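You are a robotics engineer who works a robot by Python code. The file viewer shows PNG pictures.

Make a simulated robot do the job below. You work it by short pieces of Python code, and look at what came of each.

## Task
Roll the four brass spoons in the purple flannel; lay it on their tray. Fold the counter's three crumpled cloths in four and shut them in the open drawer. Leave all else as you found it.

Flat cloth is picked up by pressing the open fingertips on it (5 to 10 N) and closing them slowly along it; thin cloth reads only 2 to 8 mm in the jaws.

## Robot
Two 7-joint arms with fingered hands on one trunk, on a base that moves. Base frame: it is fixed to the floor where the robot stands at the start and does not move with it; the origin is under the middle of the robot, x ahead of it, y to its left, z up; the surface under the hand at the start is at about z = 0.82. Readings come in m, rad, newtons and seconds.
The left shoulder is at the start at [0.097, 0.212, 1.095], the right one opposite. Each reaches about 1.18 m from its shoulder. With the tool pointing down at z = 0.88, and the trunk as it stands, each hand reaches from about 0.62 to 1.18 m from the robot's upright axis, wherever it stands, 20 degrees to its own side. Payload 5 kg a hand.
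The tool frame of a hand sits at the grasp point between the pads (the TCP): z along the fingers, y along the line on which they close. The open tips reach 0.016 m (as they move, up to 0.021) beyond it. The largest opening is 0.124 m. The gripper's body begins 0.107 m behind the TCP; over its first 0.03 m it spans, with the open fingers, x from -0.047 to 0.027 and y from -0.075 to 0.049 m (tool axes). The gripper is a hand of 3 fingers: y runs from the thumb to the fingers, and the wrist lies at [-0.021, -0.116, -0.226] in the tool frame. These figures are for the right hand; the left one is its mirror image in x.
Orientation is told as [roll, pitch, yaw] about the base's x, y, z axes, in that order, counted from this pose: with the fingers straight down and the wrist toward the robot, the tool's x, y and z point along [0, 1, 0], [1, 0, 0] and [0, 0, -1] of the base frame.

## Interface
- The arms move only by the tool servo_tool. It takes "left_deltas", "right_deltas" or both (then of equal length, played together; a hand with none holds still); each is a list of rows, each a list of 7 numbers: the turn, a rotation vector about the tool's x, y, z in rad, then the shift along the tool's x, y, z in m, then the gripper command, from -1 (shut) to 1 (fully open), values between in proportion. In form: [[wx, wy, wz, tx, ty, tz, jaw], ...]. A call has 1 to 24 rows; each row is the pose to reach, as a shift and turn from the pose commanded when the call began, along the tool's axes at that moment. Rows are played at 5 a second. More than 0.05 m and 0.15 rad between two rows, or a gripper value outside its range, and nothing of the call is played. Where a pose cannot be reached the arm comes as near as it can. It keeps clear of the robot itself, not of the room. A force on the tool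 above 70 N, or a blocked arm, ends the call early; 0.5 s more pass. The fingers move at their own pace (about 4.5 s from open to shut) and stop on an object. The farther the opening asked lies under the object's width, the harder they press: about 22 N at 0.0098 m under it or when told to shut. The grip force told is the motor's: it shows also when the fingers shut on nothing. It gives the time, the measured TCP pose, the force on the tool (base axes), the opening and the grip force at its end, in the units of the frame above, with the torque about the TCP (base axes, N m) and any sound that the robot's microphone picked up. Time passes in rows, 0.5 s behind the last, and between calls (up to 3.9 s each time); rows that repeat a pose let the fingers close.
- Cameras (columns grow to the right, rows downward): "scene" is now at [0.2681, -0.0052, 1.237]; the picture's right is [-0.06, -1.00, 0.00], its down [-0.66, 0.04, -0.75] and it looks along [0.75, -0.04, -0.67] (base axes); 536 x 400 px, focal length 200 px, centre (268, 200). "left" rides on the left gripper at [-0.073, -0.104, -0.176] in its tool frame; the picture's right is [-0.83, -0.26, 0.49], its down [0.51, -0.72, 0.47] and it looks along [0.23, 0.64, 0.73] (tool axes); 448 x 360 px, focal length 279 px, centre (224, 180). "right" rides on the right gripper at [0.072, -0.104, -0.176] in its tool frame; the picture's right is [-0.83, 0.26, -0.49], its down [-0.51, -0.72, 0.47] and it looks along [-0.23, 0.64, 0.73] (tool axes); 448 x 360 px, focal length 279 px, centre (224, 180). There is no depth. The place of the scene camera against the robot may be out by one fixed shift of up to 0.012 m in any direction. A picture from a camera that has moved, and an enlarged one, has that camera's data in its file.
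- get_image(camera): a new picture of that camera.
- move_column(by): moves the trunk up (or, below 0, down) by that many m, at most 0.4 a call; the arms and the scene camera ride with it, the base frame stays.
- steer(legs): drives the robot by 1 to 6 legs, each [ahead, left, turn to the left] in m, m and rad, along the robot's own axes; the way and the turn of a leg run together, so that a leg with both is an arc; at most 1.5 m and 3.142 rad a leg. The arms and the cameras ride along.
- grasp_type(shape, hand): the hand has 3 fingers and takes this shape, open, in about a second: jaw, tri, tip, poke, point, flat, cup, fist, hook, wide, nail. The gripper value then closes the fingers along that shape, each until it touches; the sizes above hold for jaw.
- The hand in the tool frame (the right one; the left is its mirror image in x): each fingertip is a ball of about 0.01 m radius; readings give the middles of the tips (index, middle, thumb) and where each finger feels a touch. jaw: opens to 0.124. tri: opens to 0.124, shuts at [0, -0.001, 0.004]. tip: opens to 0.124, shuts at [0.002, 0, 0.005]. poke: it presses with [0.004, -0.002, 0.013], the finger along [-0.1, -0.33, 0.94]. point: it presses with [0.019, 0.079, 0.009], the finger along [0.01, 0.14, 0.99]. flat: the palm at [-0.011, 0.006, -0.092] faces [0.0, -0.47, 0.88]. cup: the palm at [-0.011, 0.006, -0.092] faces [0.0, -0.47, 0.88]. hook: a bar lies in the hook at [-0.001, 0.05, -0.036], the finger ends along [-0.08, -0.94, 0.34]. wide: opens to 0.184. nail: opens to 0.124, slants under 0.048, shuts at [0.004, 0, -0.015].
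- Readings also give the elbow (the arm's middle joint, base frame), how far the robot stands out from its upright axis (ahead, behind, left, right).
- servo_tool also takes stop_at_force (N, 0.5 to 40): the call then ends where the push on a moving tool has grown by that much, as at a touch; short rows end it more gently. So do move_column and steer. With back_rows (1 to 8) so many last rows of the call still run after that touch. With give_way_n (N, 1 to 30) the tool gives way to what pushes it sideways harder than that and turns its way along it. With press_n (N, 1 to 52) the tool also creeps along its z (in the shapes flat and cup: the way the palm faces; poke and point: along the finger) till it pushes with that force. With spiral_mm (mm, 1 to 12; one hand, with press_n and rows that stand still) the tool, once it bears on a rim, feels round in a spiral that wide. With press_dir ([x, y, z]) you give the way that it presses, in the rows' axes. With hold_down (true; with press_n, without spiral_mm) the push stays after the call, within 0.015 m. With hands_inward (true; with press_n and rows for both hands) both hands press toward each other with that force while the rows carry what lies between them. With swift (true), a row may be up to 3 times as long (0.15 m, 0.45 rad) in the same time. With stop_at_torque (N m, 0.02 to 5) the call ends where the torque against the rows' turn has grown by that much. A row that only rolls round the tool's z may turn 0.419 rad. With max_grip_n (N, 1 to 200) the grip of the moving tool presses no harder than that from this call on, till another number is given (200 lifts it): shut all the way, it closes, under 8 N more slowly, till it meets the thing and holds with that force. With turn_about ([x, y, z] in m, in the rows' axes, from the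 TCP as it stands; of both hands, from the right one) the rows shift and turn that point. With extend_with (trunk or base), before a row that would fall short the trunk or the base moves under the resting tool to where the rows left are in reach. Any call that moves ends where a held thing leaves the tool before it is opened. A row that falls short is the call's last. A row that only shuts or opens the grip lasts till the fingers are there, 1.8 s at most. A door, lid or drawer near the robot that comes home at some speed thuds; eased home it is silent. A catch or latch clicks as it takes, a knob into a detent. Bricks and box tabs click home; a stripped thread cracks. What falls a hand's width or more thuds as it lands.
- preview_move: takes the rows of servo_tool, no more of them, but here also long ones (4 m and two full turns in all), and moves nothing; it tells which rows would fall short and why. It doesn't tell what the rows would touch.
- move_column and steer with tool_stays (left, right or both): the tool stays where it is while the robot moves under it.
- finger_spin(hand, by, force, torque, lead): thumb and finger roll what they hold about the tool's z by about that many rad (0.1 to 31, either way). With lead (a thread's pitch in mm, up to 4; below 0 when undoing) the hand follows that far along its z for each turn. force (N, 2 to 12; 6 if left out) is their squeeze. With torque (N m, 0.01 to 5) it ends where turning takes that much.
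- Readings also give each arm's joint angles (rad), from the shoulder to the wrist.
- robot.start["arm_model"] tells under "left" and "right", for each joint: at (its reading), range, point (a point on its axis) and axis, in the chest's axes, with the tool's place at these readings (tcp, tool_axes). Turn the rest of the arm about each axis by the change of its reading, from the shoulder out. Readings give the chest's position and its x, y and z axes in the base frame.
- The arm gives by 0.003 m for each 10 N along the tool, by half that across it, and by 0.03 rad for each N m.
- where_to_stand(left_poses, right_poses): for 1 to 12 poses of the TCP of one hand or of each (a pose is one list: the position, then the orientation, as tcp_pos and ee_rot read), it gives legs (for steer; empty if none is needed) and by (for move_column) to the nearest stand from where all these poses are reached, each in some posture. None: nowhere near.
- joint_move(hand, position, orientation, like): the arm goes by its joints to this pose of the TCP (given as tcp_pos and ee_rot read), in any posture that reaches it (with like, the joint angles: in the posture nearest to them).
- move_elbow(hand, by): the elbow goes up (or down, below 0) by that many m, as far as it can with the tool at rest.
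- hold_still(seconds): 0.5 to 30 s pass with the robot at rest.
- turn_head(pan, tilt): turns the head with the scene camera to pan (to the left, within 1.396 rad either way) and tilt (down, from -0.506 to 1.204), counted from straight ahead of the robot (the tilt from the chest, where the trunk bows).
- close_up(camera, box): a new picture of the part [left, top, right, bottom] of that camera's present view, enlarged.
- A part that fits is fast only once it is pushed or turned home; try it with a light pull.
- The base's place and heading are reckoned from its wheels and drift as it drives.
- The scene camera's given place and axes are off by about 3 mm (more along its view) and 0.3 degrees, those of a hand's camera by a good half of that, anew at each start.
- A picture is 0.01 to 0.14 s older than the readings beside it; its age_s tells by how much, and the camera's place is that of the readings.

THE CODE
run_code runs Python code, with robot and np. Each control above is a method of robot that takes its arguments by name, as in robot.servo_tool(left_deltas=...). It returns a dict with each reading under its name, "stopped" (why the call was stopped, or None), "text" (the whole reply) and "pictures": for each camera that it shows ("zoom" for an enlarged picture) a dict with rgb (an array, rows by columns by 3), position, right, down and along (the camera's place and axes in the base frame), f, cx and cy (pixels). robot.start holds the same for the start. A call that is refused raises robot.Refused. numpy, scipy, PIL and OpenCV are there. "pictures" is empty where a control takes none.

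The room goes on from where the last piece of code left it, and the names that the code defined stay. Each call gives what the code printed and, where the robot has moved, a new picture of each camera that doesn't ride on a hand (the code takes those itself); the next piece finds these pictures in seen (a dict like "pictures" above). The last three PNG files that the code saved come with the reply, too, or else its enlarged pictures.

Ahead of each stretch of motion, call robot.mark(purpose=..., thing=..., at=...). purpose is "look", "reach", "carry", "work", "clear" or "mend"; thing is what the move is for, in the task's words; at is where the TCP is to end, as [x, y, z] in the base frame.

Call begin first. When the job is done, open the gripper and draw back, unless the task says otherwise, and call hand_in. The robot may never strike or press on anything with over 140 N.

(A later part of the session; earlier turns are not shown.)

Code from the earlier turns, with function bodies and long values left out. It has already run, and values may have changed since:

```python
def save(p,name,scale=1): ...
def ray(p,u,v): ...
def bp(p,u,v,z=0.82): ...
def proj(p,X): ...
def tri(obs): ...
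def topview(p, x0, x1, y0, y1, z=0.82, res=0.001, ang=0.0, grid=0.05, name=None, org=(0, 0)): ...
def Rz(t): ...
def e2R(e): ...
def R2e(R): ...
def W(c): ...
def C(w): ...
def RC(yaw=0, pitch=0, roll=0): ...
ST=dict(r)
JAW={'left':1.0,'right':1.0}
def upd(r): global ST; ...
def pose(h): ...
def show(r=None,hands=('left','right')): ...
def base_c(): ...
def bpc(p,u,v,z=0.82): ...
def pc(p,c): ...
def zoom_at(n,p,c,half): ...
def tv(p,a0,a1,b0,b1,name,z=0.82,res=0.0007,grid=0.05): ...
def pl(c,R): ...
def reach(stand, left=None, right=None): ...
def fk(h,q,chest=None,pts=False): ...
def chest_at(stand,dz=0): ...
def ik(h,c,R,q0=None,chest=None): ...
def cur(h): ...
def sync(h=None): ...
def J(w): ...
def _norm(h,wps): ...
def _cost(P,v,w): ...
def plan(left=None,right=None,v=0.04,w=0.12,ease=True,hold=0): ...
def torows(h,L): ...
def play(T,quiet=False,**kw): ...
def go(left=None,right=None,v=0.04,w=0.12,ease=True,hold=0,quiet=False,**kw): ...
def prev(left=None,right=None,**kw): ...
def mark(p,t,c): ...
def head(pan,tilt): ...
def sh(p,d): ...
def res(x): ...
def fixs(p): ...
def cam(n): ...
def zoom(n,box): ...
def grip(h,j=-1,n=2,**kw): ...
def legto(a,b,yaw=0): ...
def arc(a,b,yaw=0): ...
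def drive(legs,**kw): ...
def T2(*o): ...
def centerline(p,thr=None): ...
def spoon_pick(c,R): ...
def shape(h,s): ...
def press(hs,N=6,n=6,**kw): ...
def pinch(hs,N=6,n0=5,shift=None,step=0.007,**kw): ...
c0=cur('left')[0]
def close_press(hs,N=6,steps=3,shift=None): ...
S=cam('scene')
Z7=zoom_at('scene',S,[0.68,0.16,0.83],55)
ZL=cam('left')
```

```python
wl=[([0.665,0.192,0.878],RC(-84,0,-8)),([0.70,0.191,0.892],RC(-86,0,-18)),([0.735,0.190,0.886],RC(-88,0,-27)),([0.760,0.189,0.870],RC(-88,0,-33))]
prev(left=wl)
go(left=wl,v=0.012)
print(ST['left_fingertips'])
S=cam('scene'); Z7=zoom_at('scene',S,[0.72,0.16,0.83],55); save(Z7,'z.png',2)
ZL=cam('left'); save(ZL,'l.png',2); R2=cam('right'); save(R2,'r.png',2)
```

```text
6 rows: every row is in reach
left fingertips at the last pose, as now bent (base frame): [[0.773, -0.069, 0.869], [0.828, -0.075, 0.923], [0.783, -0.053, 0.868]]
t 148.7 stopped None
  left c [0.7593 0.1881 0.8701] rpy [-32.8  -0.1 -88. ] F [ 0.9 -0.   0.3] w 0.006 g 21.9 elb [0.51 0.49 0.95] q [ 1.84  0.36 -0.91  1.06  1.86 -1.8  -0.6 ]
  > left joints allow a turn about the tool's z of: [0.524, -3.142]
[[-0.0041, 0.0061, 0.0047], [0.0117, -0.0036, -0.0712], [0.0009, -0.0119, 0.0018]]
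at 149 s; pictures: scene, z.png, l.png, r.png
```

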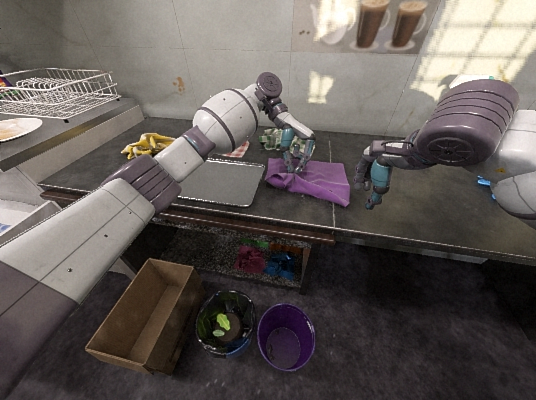

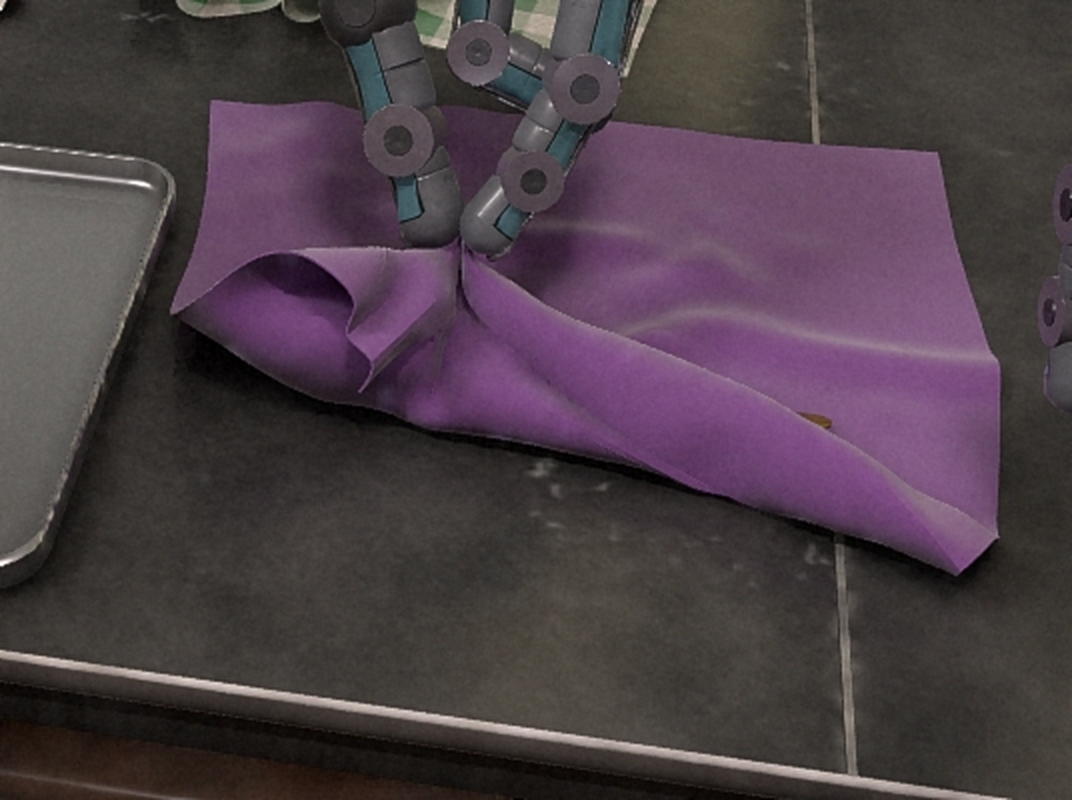

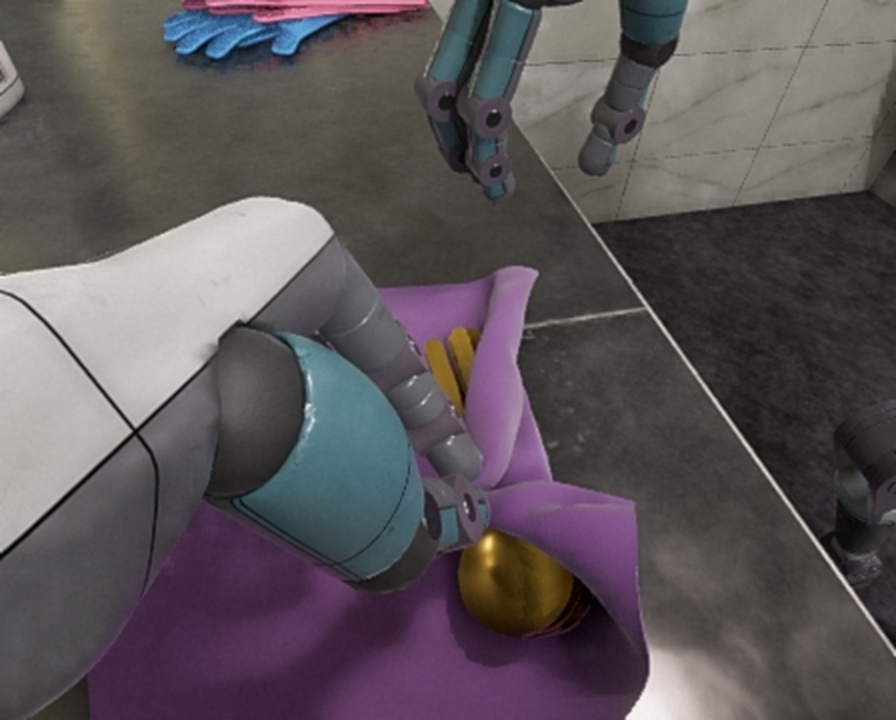

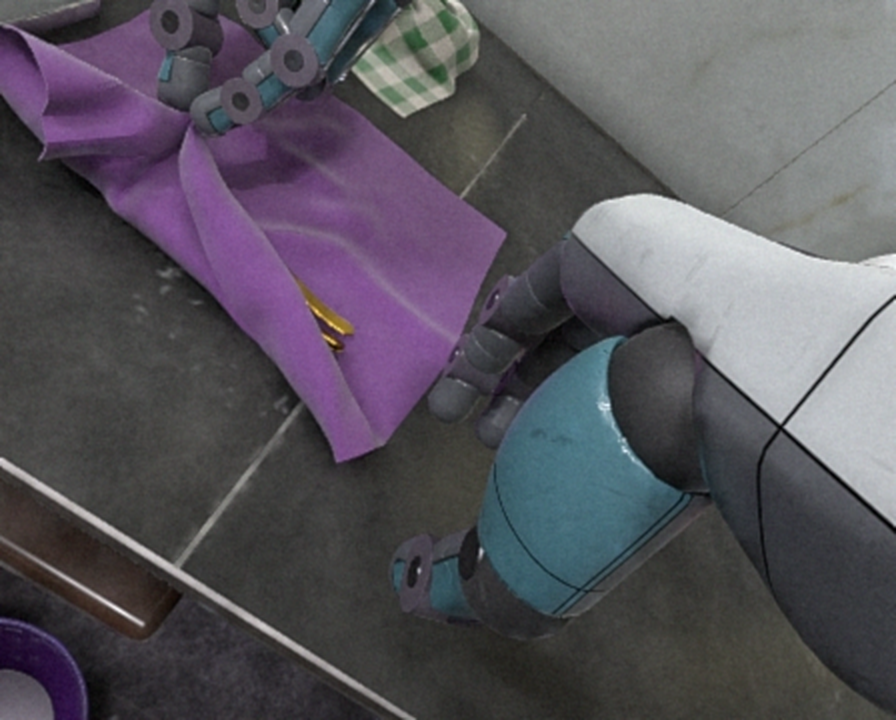

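```python
print(T2((Z7,960,574),(R2,337,463)),T2((Z7,998,538),(R2,386,443)),T2((Z7,362,392),(R2,40,162)))
for uv in [(337,463),(386,443),(310,420),(280,375),(215,300),(350,332),(343,349),(505,234)]: print(uv,bpc(R2,uv[0]/2,uv[1]/2,0.822))
for uv in [(960,574),(998,538),(880,540),(800,514),(700,488)]: print(uv,bpc(Z7,uv[0]/2,uv[1]/2,0.821))
ZR=zoom('right',[90,130,230,245]); save(ZR,'r.png',2)
Z8=zoom_at('scene',S,[0.68,0.06,0.83],25); save(Z8,'z.png',2)
```

```text
(array([0.6756, 0.03  , 0.8217]), [array([-0.4, -0.2]), array([0.2, 0.3])]) (array([0.7097, 0.0122, 0.8078]), [array([-0.2, -0.1]), array([0.1, 0.2])]) (array([0.6986, 0.2142, 0.8437]), [array([-0.2, -0.7]), array([-0. ,  0.6])])
(337, 463) [0.6756 0.0303 0.822 ]
(386, 443) [0.7009 0.0148 0.822 ]
(310, 420) [0.686  0.0532 0.822 ]
(280, 375) [0.6966 0.0784 0.822 ]
(215, 300) [0.7095 0.1269 0.822 ]
(350, 332) [0.7453 0.0649 0.822 ]
(343, 349) [0.7329 0.0621 0.822 ]
(505, 234) [0.9158 0.0197 0.822 ]
(960, 574) [0.6762 0.0295 0.821 ]
(998, 538) [0.6946 0.0169 0.821 ]
(880, 540) [0.6866 0.0522 0.821 ]
(800, 514) [0.6936 0.0758 0.821 ]
(700, 488) [0.6996 0.1062 0.821 ]
at 149 s; pictures: r.png, z.png
```

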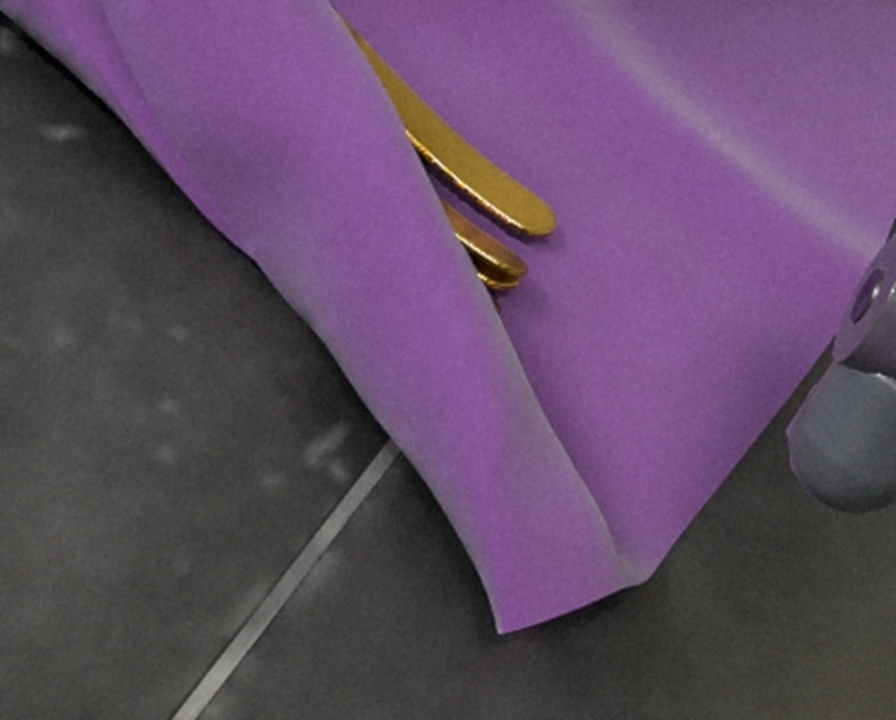

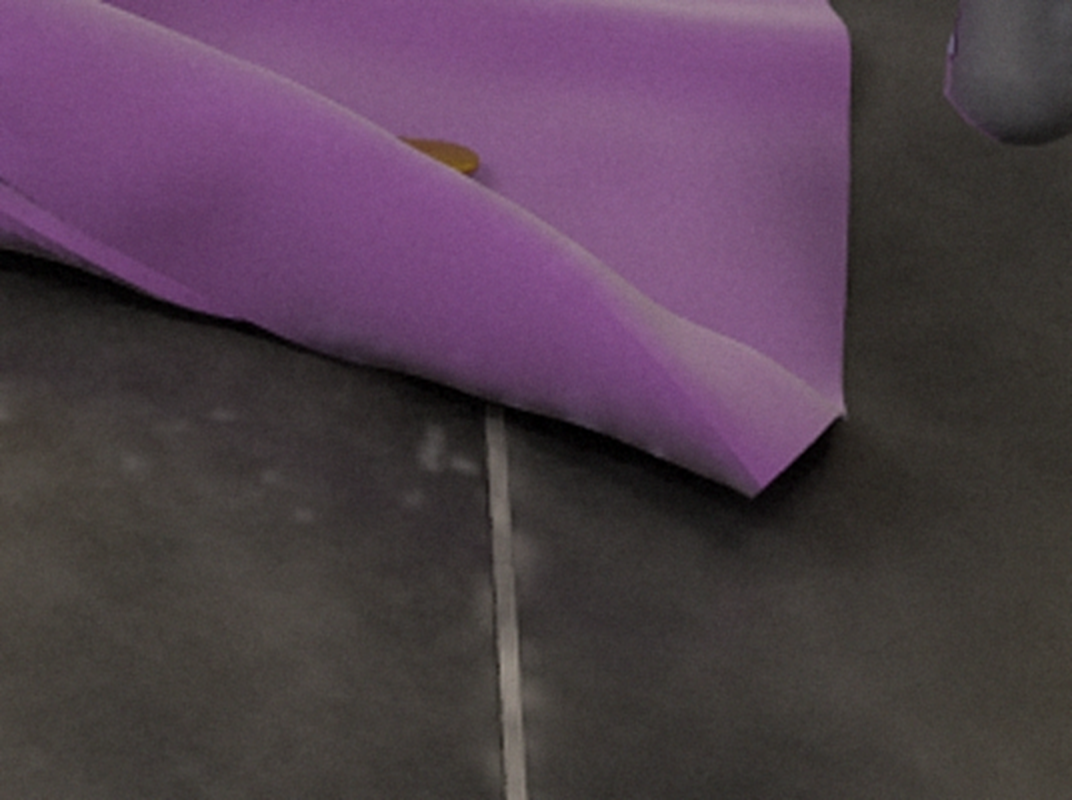

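```python
mark('reach','purple flannel',[0.692,0.042,0.833])
shape('right','tip')
R0h=RC(0)
go(right=[([0.685,0.03,0.872],R0h,J(0.046)),([0.691,0.042,0.85],R0h,J(0.046))],v=0.008,hold=2,quiet=True)
go(right=[([0.691,0.042,0.836],R0h)],v=0.007,quiet=True)
press(('right',),N=4,n=3)
close_press(('right',),N=5,steps=4,shift={'right':[0.006,0,0]})
print(ST['right_fingertips'],ST['left_width'])
S=cam('scene'); Z7=zoom_at('scene',S,[0.72,0.14,0.83],55); save(Z7,'z.png',2)
ZL=cam('left'); save(ZL,'l.png',2); R2=cam('right'); save(R2,'r.png',2)
```

```text
t 154.7 stopped None
  right c [0.6911 0.0424 0.835 ] rpy [0.1 0.1 0. ] F [ 0.1 -0.3  2.9] w 0.0478 g 0.0 elb [ 0.41 -0.38  0.97] q [ 1.83  0.78 -1.2   2.11 -2.36  1.56 -1.94]
  > right_touch: [[0.005, 0.0346, 0.0161], -, -]
  > right joints allow a turn about the tool's z of: [5.236, -0.873]
t 156.2 stopped None
  right c [0.6968 0.042  0.8359] rpy [ 0.1 -0.3  0. ] F [ 1.6 -0.2  5.8] w 0.0049 g 0.1 elb [ 0.41 -0.38  0.97] q [ 1.83  0.78 -1.2   2.1  -2.36  1.56 -1.95]
  > right_touch: [[0.006, 0.0164, 0.0171], -, [0.0041, -0.02, 0.0175]]
  > right joints allow a turn about the tool's z of: [5.236, -0.873]
[[0.0033, 0.0126, 0.0055], [-0.0125, -0.0041, -0.0572], [0.0003, -0.0156, 0.0035]] 0.006
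at 157 s; pictures: scene, z.png, l.png, r.png
```

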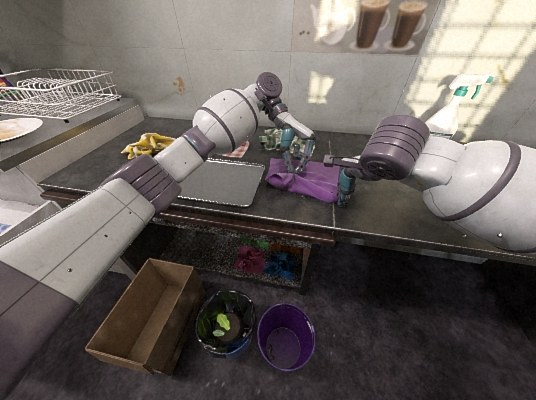

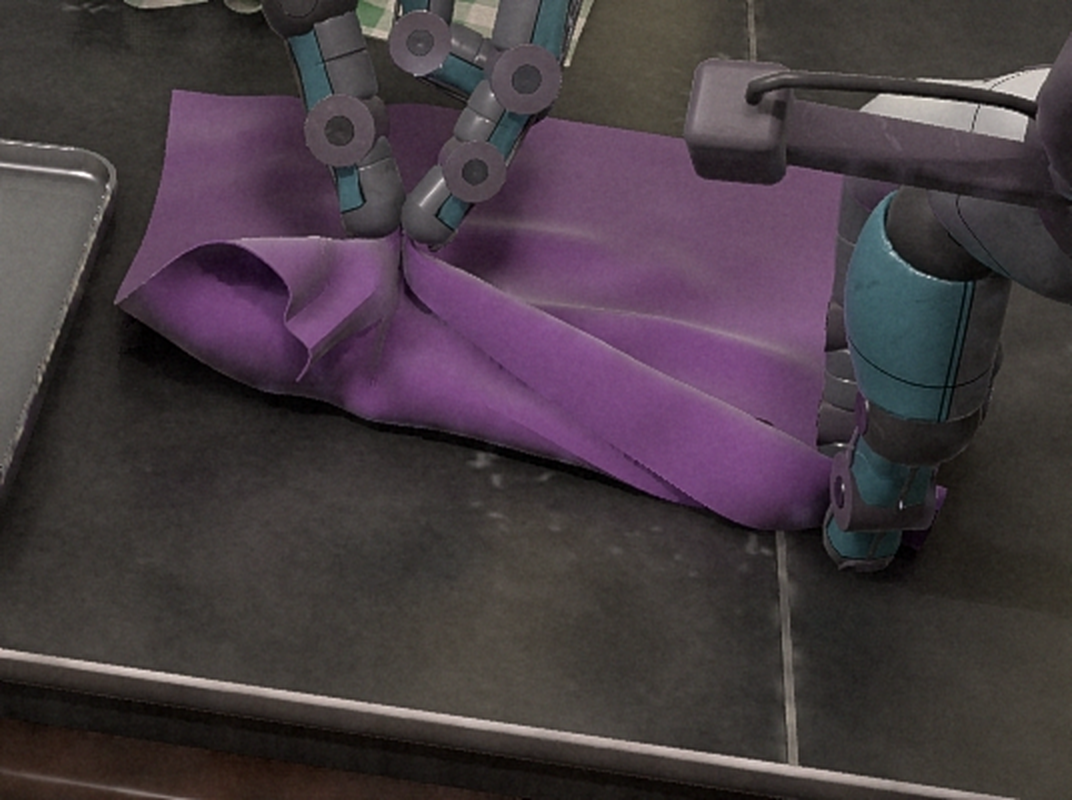

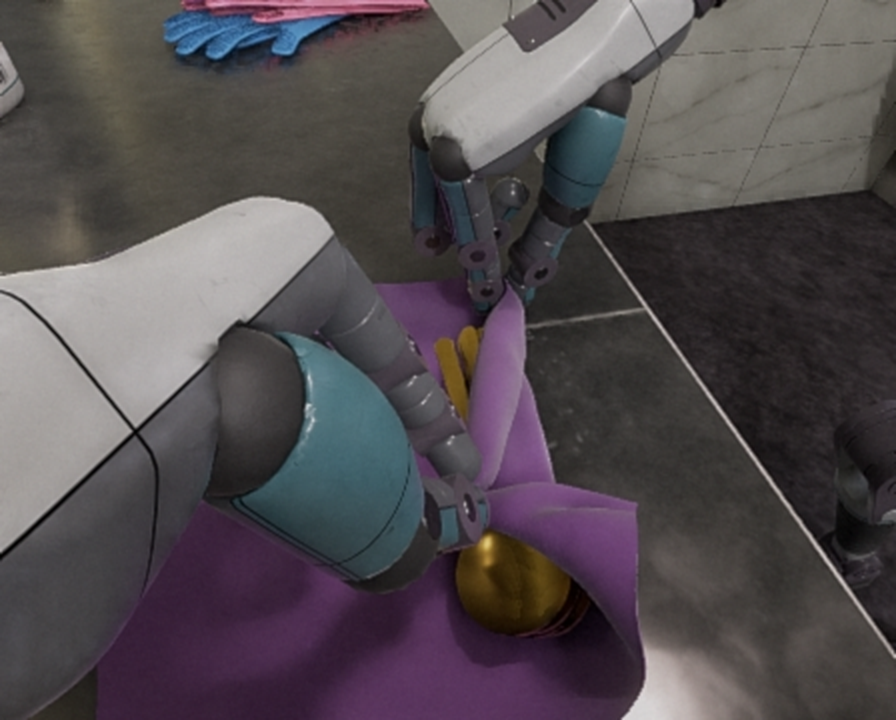

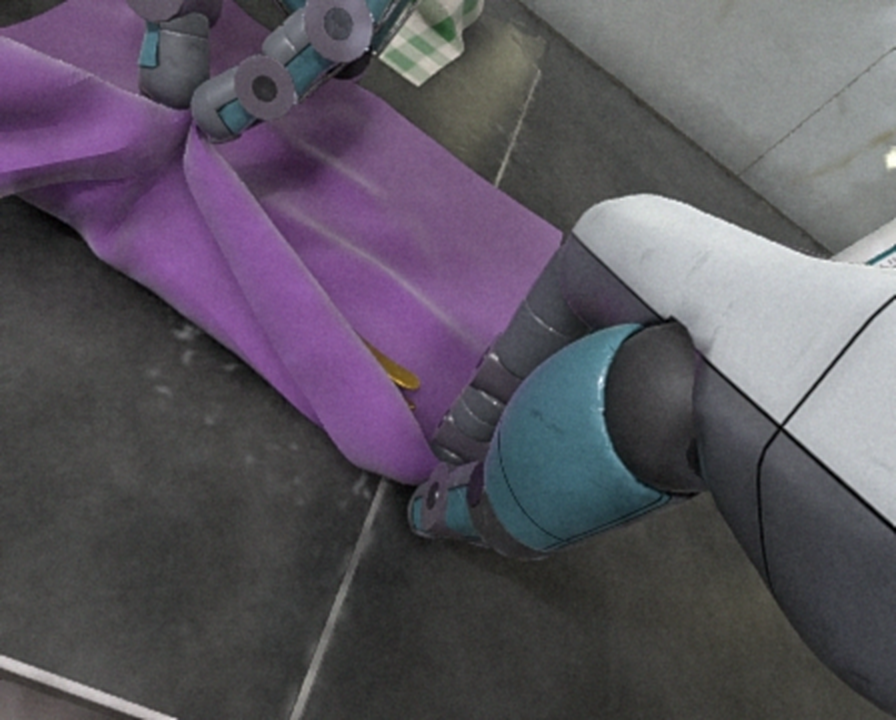

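```python
r=play({'right':[(cur('right')[0],cur('right')[1],-1)]*2},press_n=5)
mark('work','purple flannel',[0.785,0.042,0.845])
wr=[([0.708,0.042,0.858],RC(3,4)),([0.745,0.042,0.868],RC(5,10)),([0.775,0.042,0.857],RC(5,15)),([0.785,0.042,0.848],RC(5,15))]
prev(right=wr)
go(right=wr,v=0.012)
S=cam('scene'); Z7=zoom_at('scene',S,[0.72,0.14,0.83],55); save(Z7,'z.png',2)
ZL=cam('left'); save(ZL,'l.png',2); R2=cam('right'); save(R2,'r.png',2)
```

```text
t 157.7 stopped None
  right c [0.6967 0.0424 0.8361] rpy [0.1 0.  0.2] F [-1.8 -1.5  5.4] w 0.0 g 21.9 elb [ 0.41 -0.38  0.97] q [ 1.83  0.78 -1.2   2.1  -2.35  1.56 -1.95]
  > right_touch: [-, -, [0.0038, -0.0161, 0.0175]]
  > right joints allow a turn about the tool's z of: [5.236, -0.873]
4 rows: every row is in reach
right fingertips at the last pose, as now bent (base frame): [[0.764, -0.208, 0.838], [0.767, -0.227, 0.913], [0.746, -0.209, 0.844]]
t 160.4 stopped None
  right c [0.785  0.0415 0.8457] rpy [-0.2 14.6  4.7] F [ 0.4 -0.1  0. ] w 0.0 g 21.7 elb [ 0.46 -0.32  0.99] q [ 1.93  0.63 -1.19  1.68 -2.08  1.56 -2.28]
  > right joints allow a turn about the tool's z of: [2.443, -0.524]
at 160 s; pictures: scene, z.png, l.png, r.png
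```

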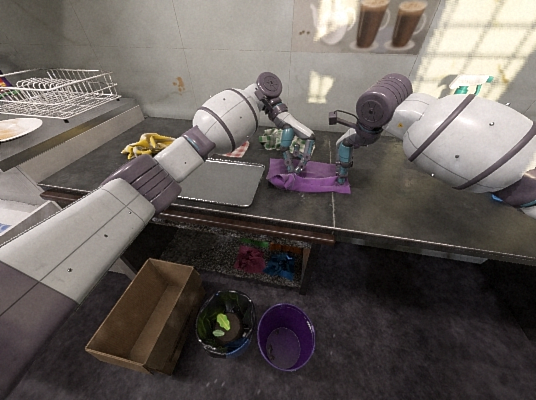

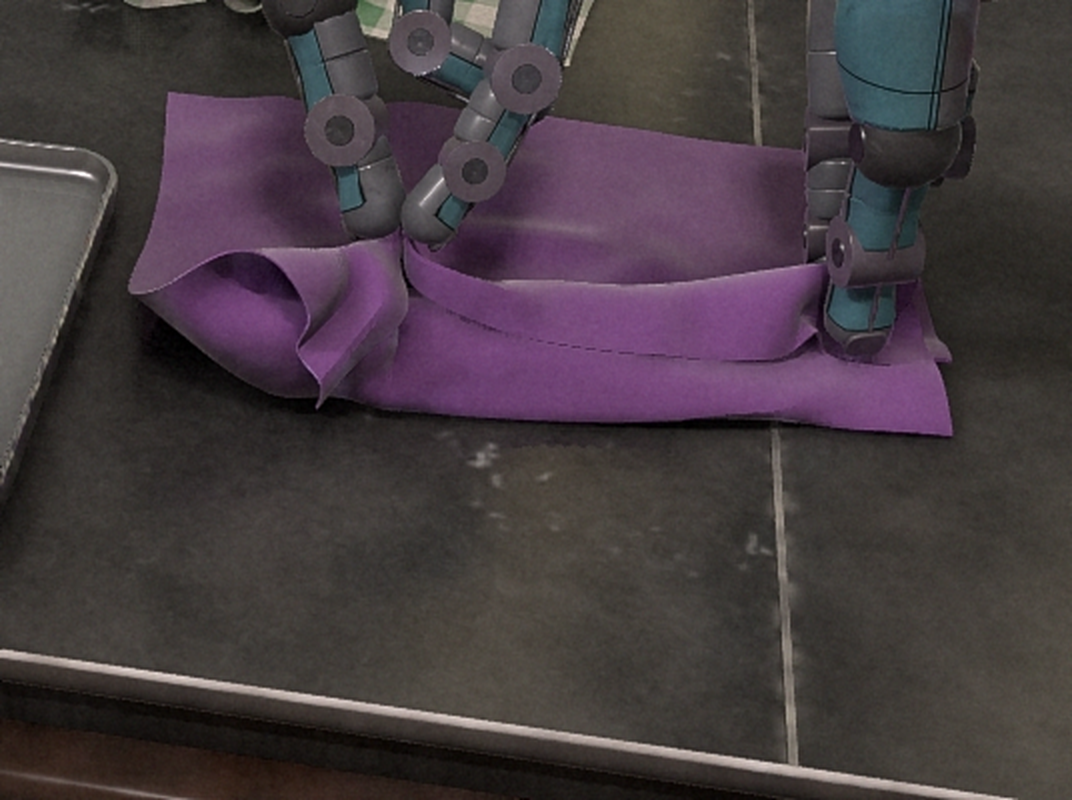

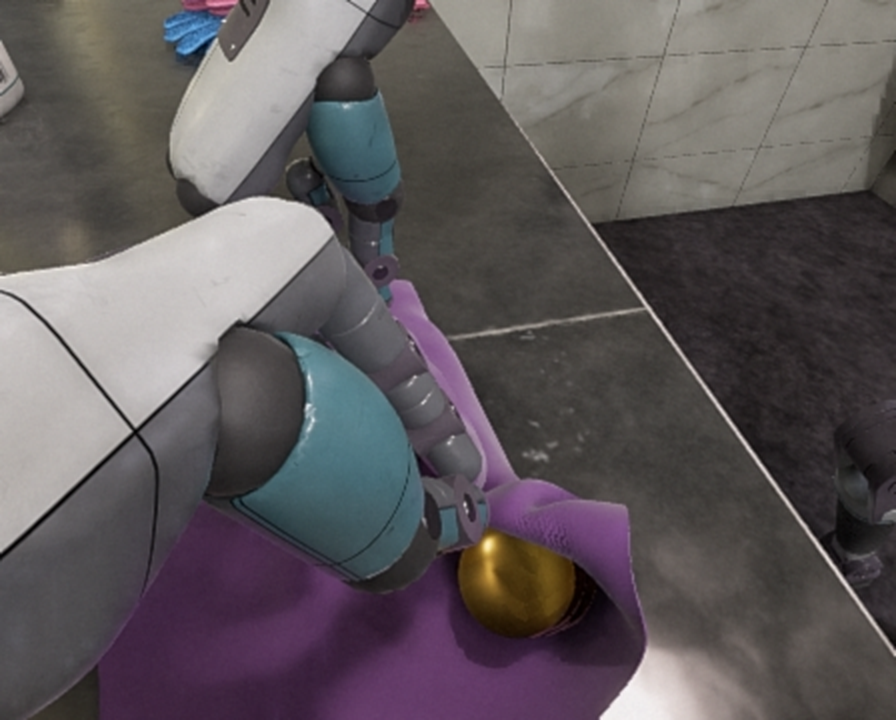

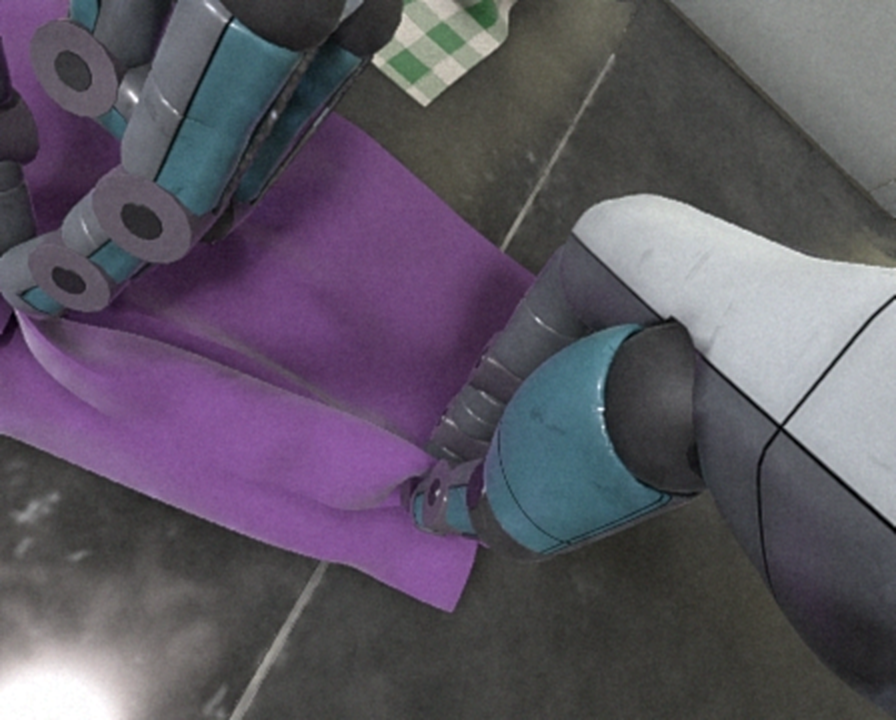

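```python
print('bowl',bpc(ZL,517/2,584/2,0.845),bpc(ZL,458/2,580/2,0.84),bpc(ZL,520/2,637/2,0.845))
print('left fold pt',T2((Z7,131,291),(ZL,646,640)),'arch',T2((Z7,235,252),(ZL,627,507)))
print([bpc(Z7,u/2,v/2,z) for u,v,z in [(318,408,0.84),(298,347,0.855),(308,305,0.865),(280,265,0.868),(400,412,0.821),(600,422,0.821),(951,435,0.821),(168,93,0.821),(600,350,0.845),(600,283,0.85)]])
Z8=zoom_at('scene',S,[0.73,0.23,0.85],22); save(Z8,'z.png',2)
ZL2=zoom('left',[190,220,350,350]); save(ZL2,'l.png',2)
```

```text
bowl [0.7396 0.2242 0.845 ] [0.7605 0.2161 0.84  ] [0.7444 0.2423 0.845 ]
left fold pt (array([0.7075, 0.2639, 0.8656]), [array([11. , -1.1]), array([ 7.2, 10.7])]) arch (array([0.7046, 0.2304, 0.889 ]), [array([12.8, -3.5]), array([ 7.6, 10.8])])
[array([0.6909, 0.2082, 0.84  ]), array([0.7009, 0.2167, 0.855 ]), array([0.7096, 0.2154, 0.865 ]), array([0.7244, 0.2265, 0.868 ]), array([0.7166, 0.1837, 0.821 ]), array([0.7244, 0.1198, 0.821 ]), array([0.7402, 0.0092, 0.821 ]), array([0.894 , 0.2948, 0.821 ]), array([0.7309, 0.1237, 0.845 ]), array([0.7599, 0.1254, 0.85  ])]
at 160 s; pictures: z.png, l.png
```

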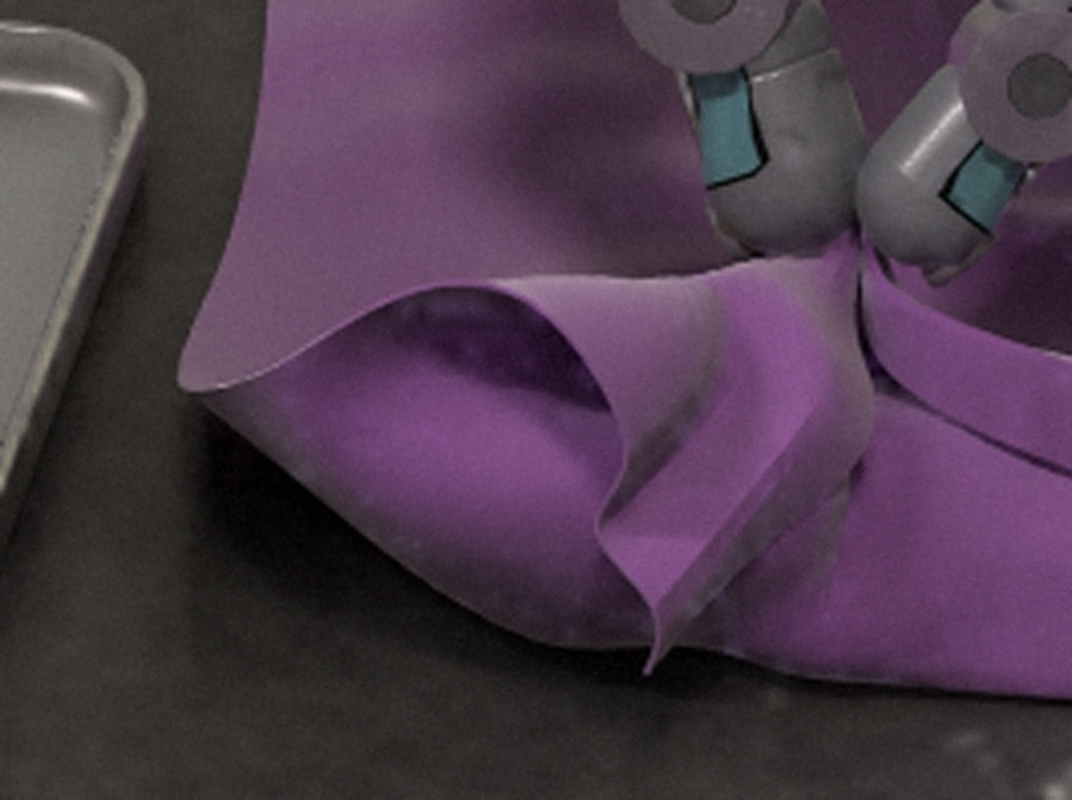

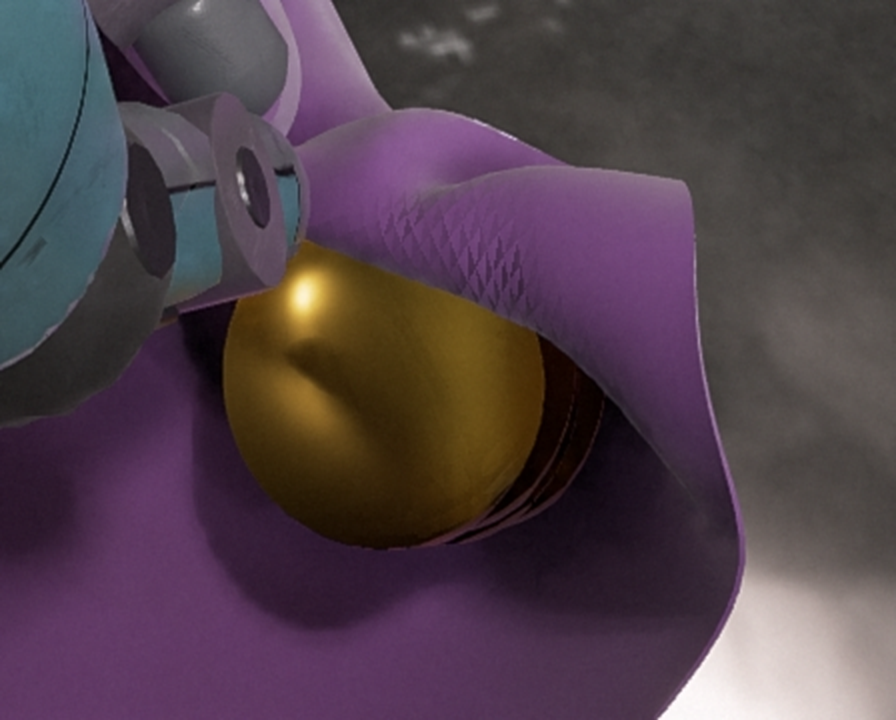

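```python
mark('work','purple flannel',[0.772,0.186,0.853])
go(left=[([0.772,0.186,0.853],RC(-88,0,-33))],v=0.008)
grip('left',J(0.025),1,quiet=True)
mark('reach','purple flannel',[0.70,0.21,0.86])
go(left=[([0.776,0.188,0.885],RC(-88,0,-25),J(0.04)),([0.705,0.21,0.90],RC(-88,0,0),J(0.045))],v=0.025)
S=cam('scene'); Z7=zoom_at('scene',S,[0.72,0.14,0.83],55); save(Z7,'z.png',2)
ZL=cam('left'); save(ZL,'l.png',2); R2=cam('right'); save(R2,'r.png',2)
```

```text
t 161.7 stopped None
  left c [0.773  0.1871 0.8532] rpy [-33.    0.4 -88. ] F [ 1.1 -0.1  0.7] w 0.006 g 21.3 elb [0.51 0.48 0.95] q [ 1.84  0.33 -0.92  0.98  1.84 -1.8  -0.65]
  > left joints allow a turn about the tool's z of: [0.524, -3.142]
t 164.7 stopped None
  left c [0.7047 0.2096 0.9003] rpy [  0.   -0.4 -88.3] F [ 0.5  0.2 -0.2] w 0.0439 g 0.0 elb [0.44 0.62 0.94] q [ 1.75  0.63 -0.86  1.72  1.63 -1.49 -0.58]
  > left joints allow a turn about the tool's z of: [2.443, -2.443]
at 165 s; pictures: scene, z.png, l.png, r.png
```

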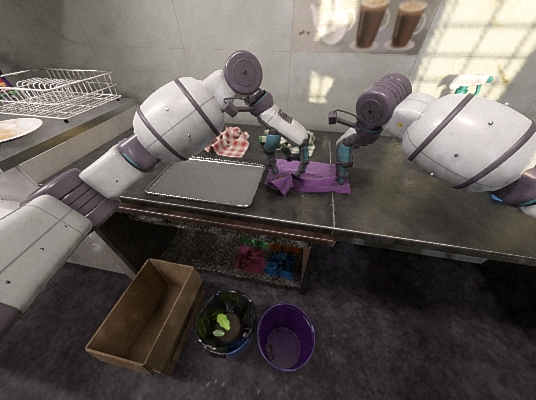

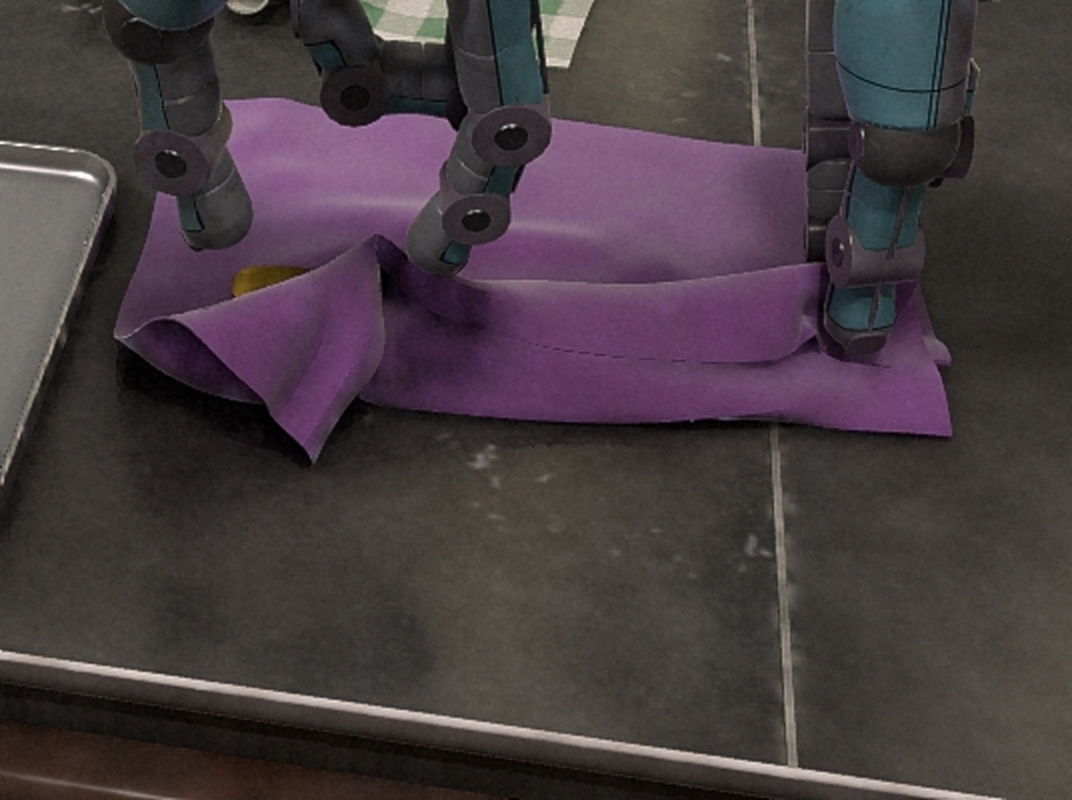

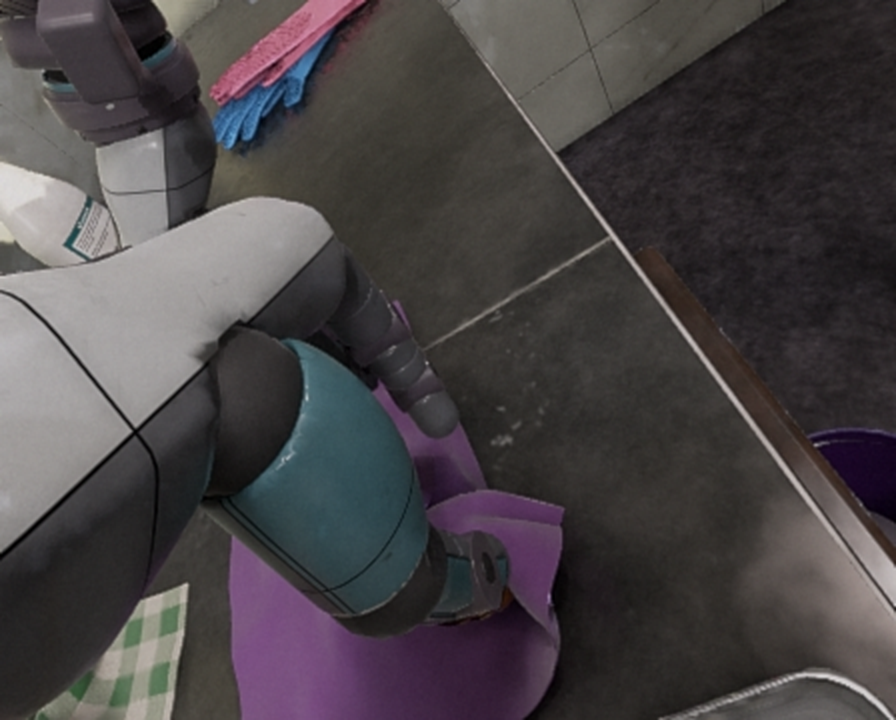

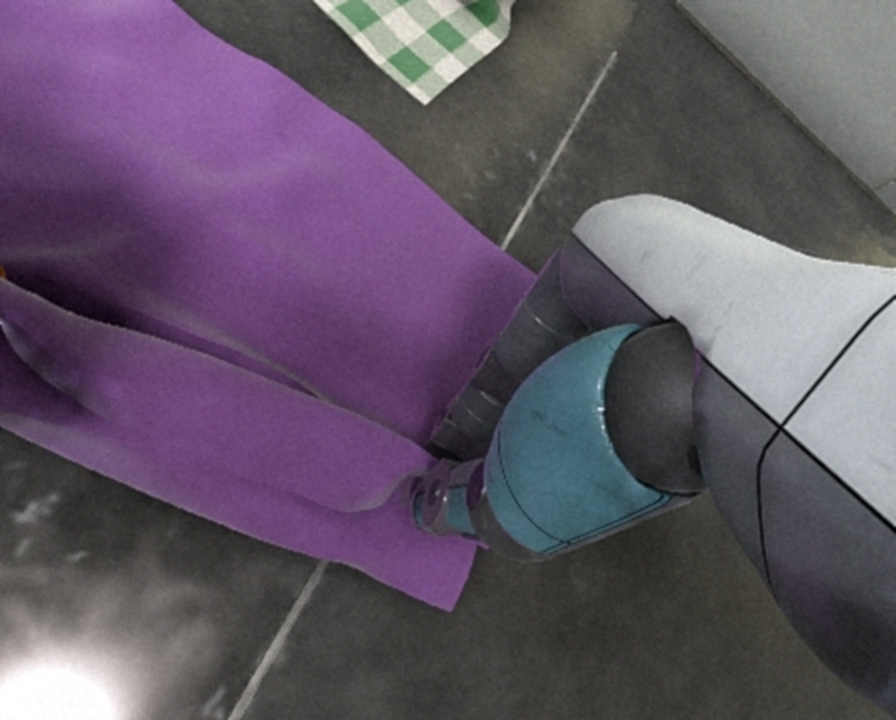

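```python
print('corner',T2((Z7,314,463),(ZL,564,508)),T2((Z7,265,402),(ZL,552,592)),T2((Z7,383,350),(ZL,490,490)))
Z8=zoom_at('scene',S,[0.71,0.22,0.84],22); save(Z8,'z.png',2)
ZL2=zoom('left',[195,225,325,330]); save(ZL2,'l.png',2)
```

```text
corner (array([0.6834, 0.2076, 0.8242]), [array([-0.3,  0.2]), array([-0.1, -0.1])]) (array([0.7068, 0.2329, 0.8219]), [array([-9.7,  4.6]), array([-5.9, -5.7])]) (array([0.7087, 0.1929, 0.8499]), [array([-3.6,  2.7]), array([-2.4, -1.8])])
at 165 s; pictures: z.png, l.png
```

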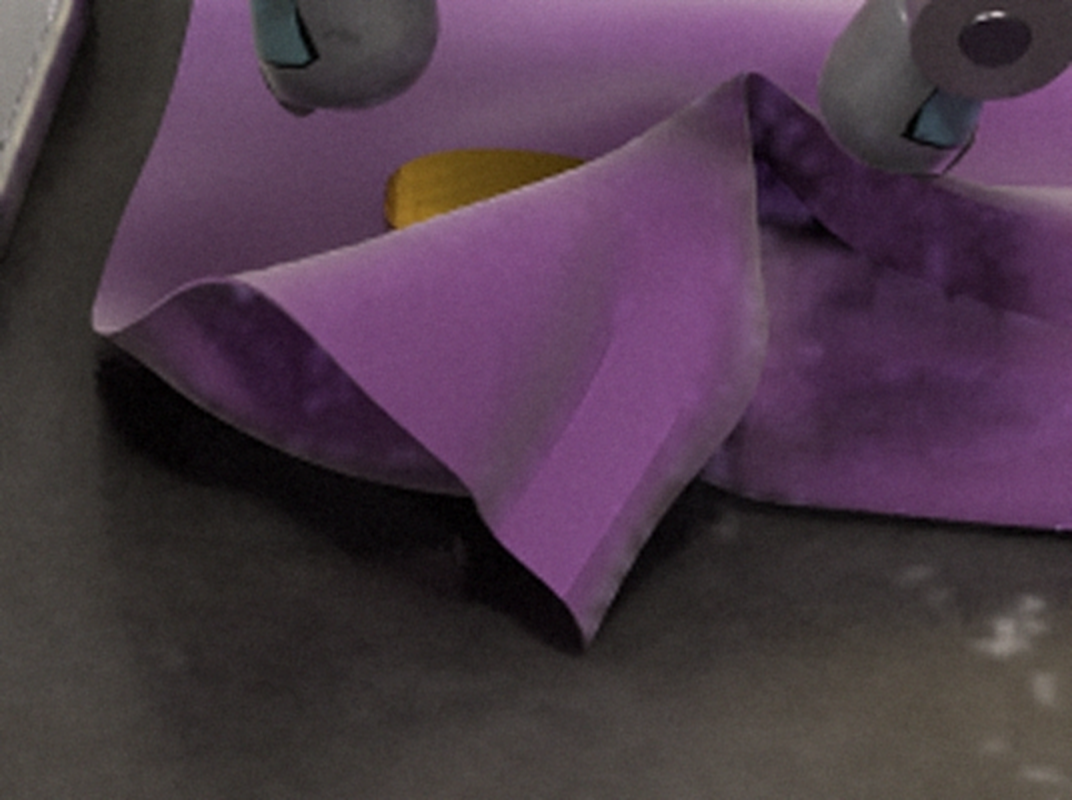

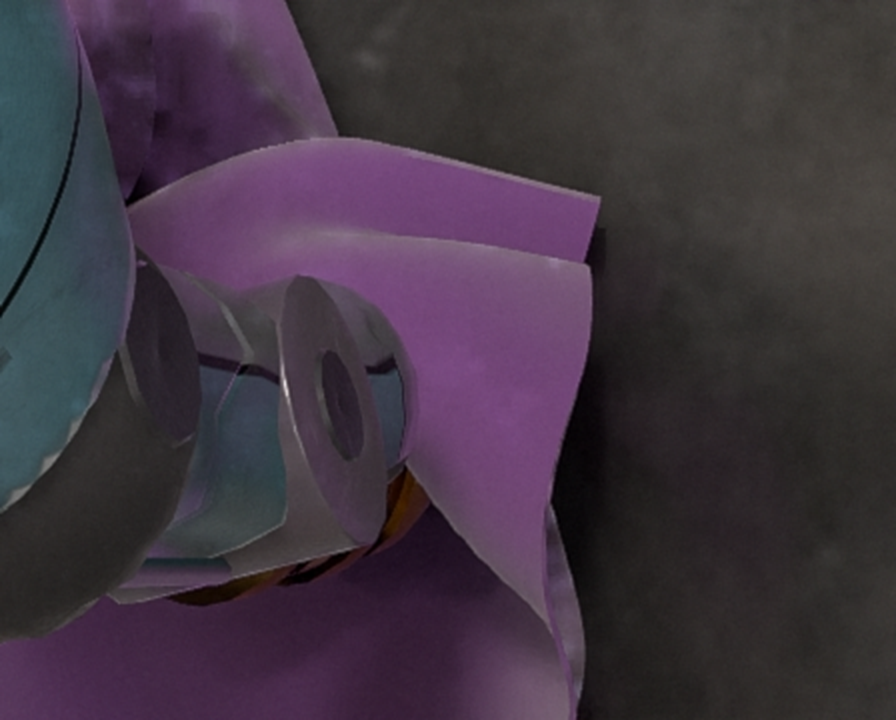

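```python
go(left=[([0.692,0.21,0.87],RC(-88)),([0.693,0.21,0.837],RC(-88))],v=0.02,quiet=True)
grip('left',-1,2)
Z7=zoom_at('scene',S,[0.72,0.2,0.83],40); save(Z7,'z0.png',2)
mark('work','purple flannel',[0.778,0.262,0.858])
go(left=[([0.692,0.217,0.868],RC(-88,0,-5))],v=0.012)
Z7=zoom_at('scene',S,[0.72,0.2,0.83],40); save(Z7,'z.png',2)
```

```text
t 169.4 stopped None
  left c [0.6928 0.2103 0.8371] rpy [ -0.3   0.1 -87.7] F [0.1 0.1 0.7] w 0.0 g 21.5 elb [0.42 0.62 0.91] q [ 1.66  0.65 -0.88  1.75  1.57 -1.43 -0.6 ]
  > left joints allow a turn about the tool's z of: [2.094, -2.967]
t 170.7 stopped None
  left c [0.6925 0.2167 0.8681] rpy [ -4.9   0.  -88. ] F [0.2 0.1 0.1] w 0.0 g 22.1 elb [0.43 0.62 0.92] q [ 1.7   0.64 -0.86  1.7   1.65 -1.51 -0.58]
  > left joints allow a turn about the tool's z of: [2.269, -2.793]
at 171 s; pictures: scene, z0.png, z.png
```

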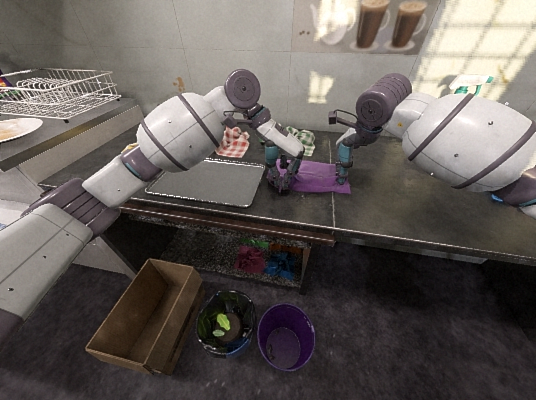

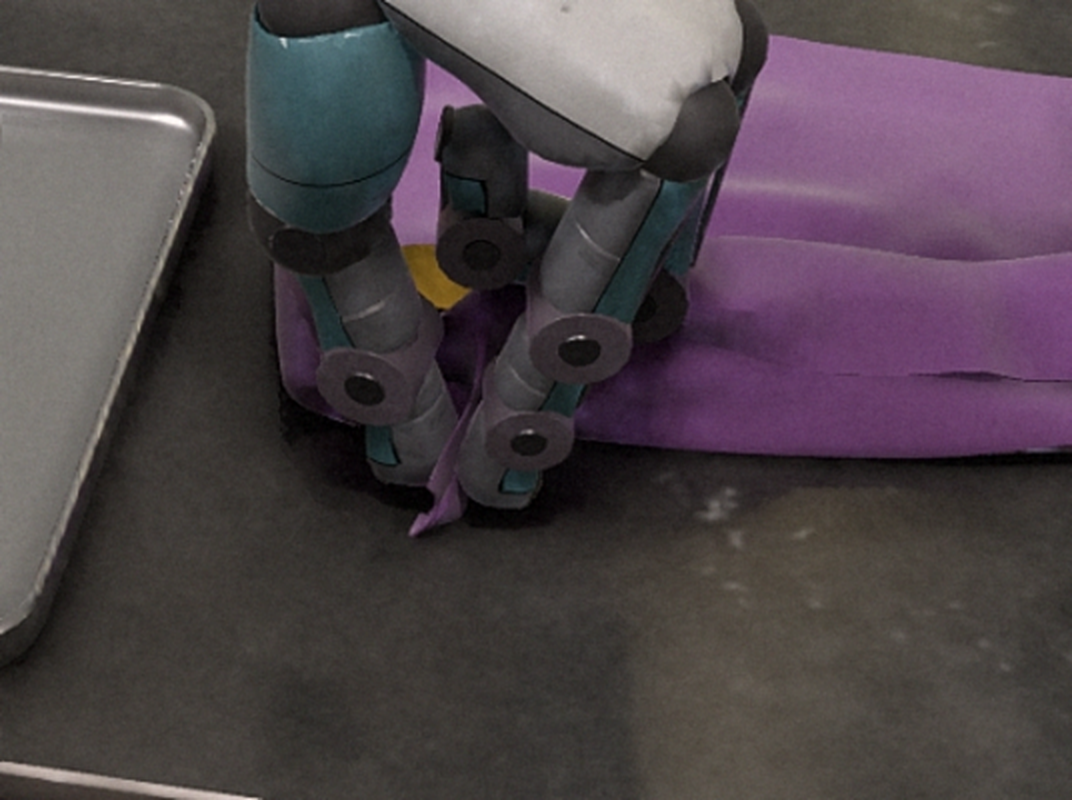

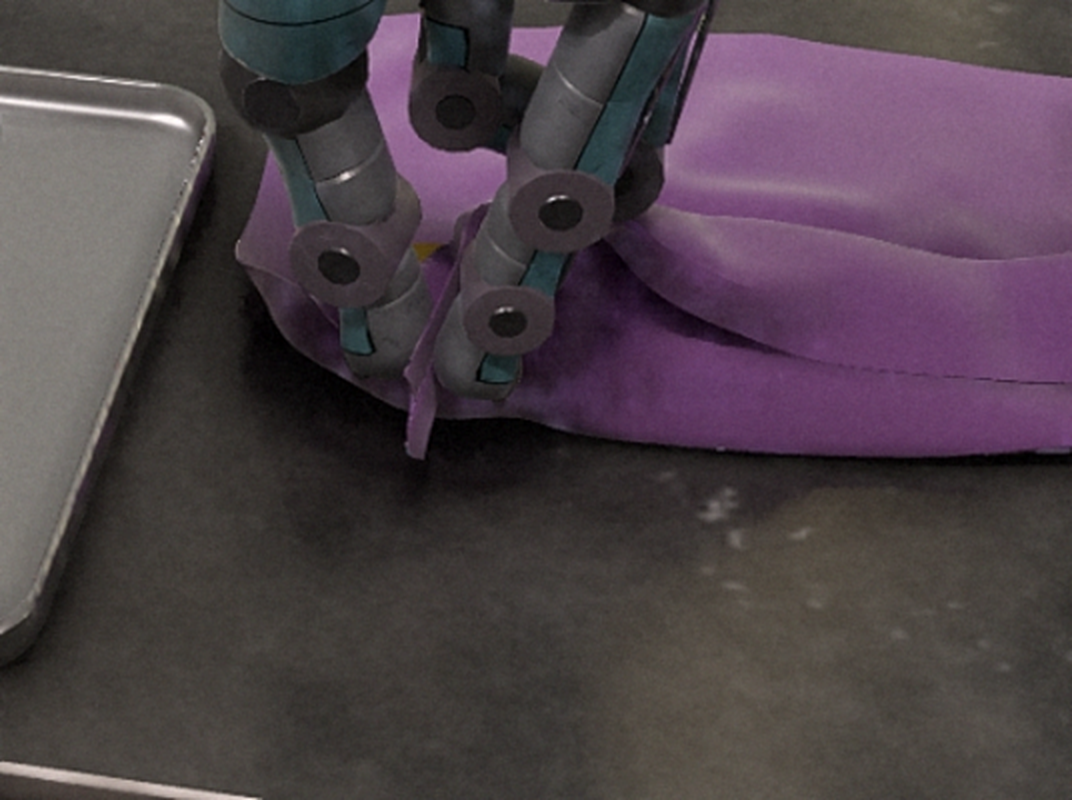

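```python
wl=[([0.712,0.232,0.892],RC(-92,0,-12)),([0.745,0.250,0.890],RC(-96,0,-22)),([0.772,0.260,0.868],RC(-100,0,-30)),([0.778,0.262,0.853],RC(-100,0,-30))]
prev(left=wl)
go(left=wl,v=0.012)
S=cam('scene'); Z7=zoom_at('scene',S,[0.72,0.14,0.83],55); save(Z7,'z.png',2)
ZL=cam('left'); save(ZL,'l.png',2)
```

```text
6 rows: every row is in reach
left fingertips at the last pose, as now bent (base frame): [[0.813, -0.002, 0.85], [0.862, -0.02, 0.908], [0.826, 0.013, 0.849]]
t 174.9 stopped None
  left c [0.7778 0.2619 0.8529] rpy [-29.9   0.4 -99.8] F [ 0.6 -0.9  0.1] w 0.0 g 22.6 elb [0.51 0.51 1.  ] q [ 1.95  0.39 -1.11  0.9   1.96 -1.9  -0.94]
  > left joints allow a turn about the tool's z of: [0.349, -3.491]
at 175 s; pictures: scene, z.png, l.png
```

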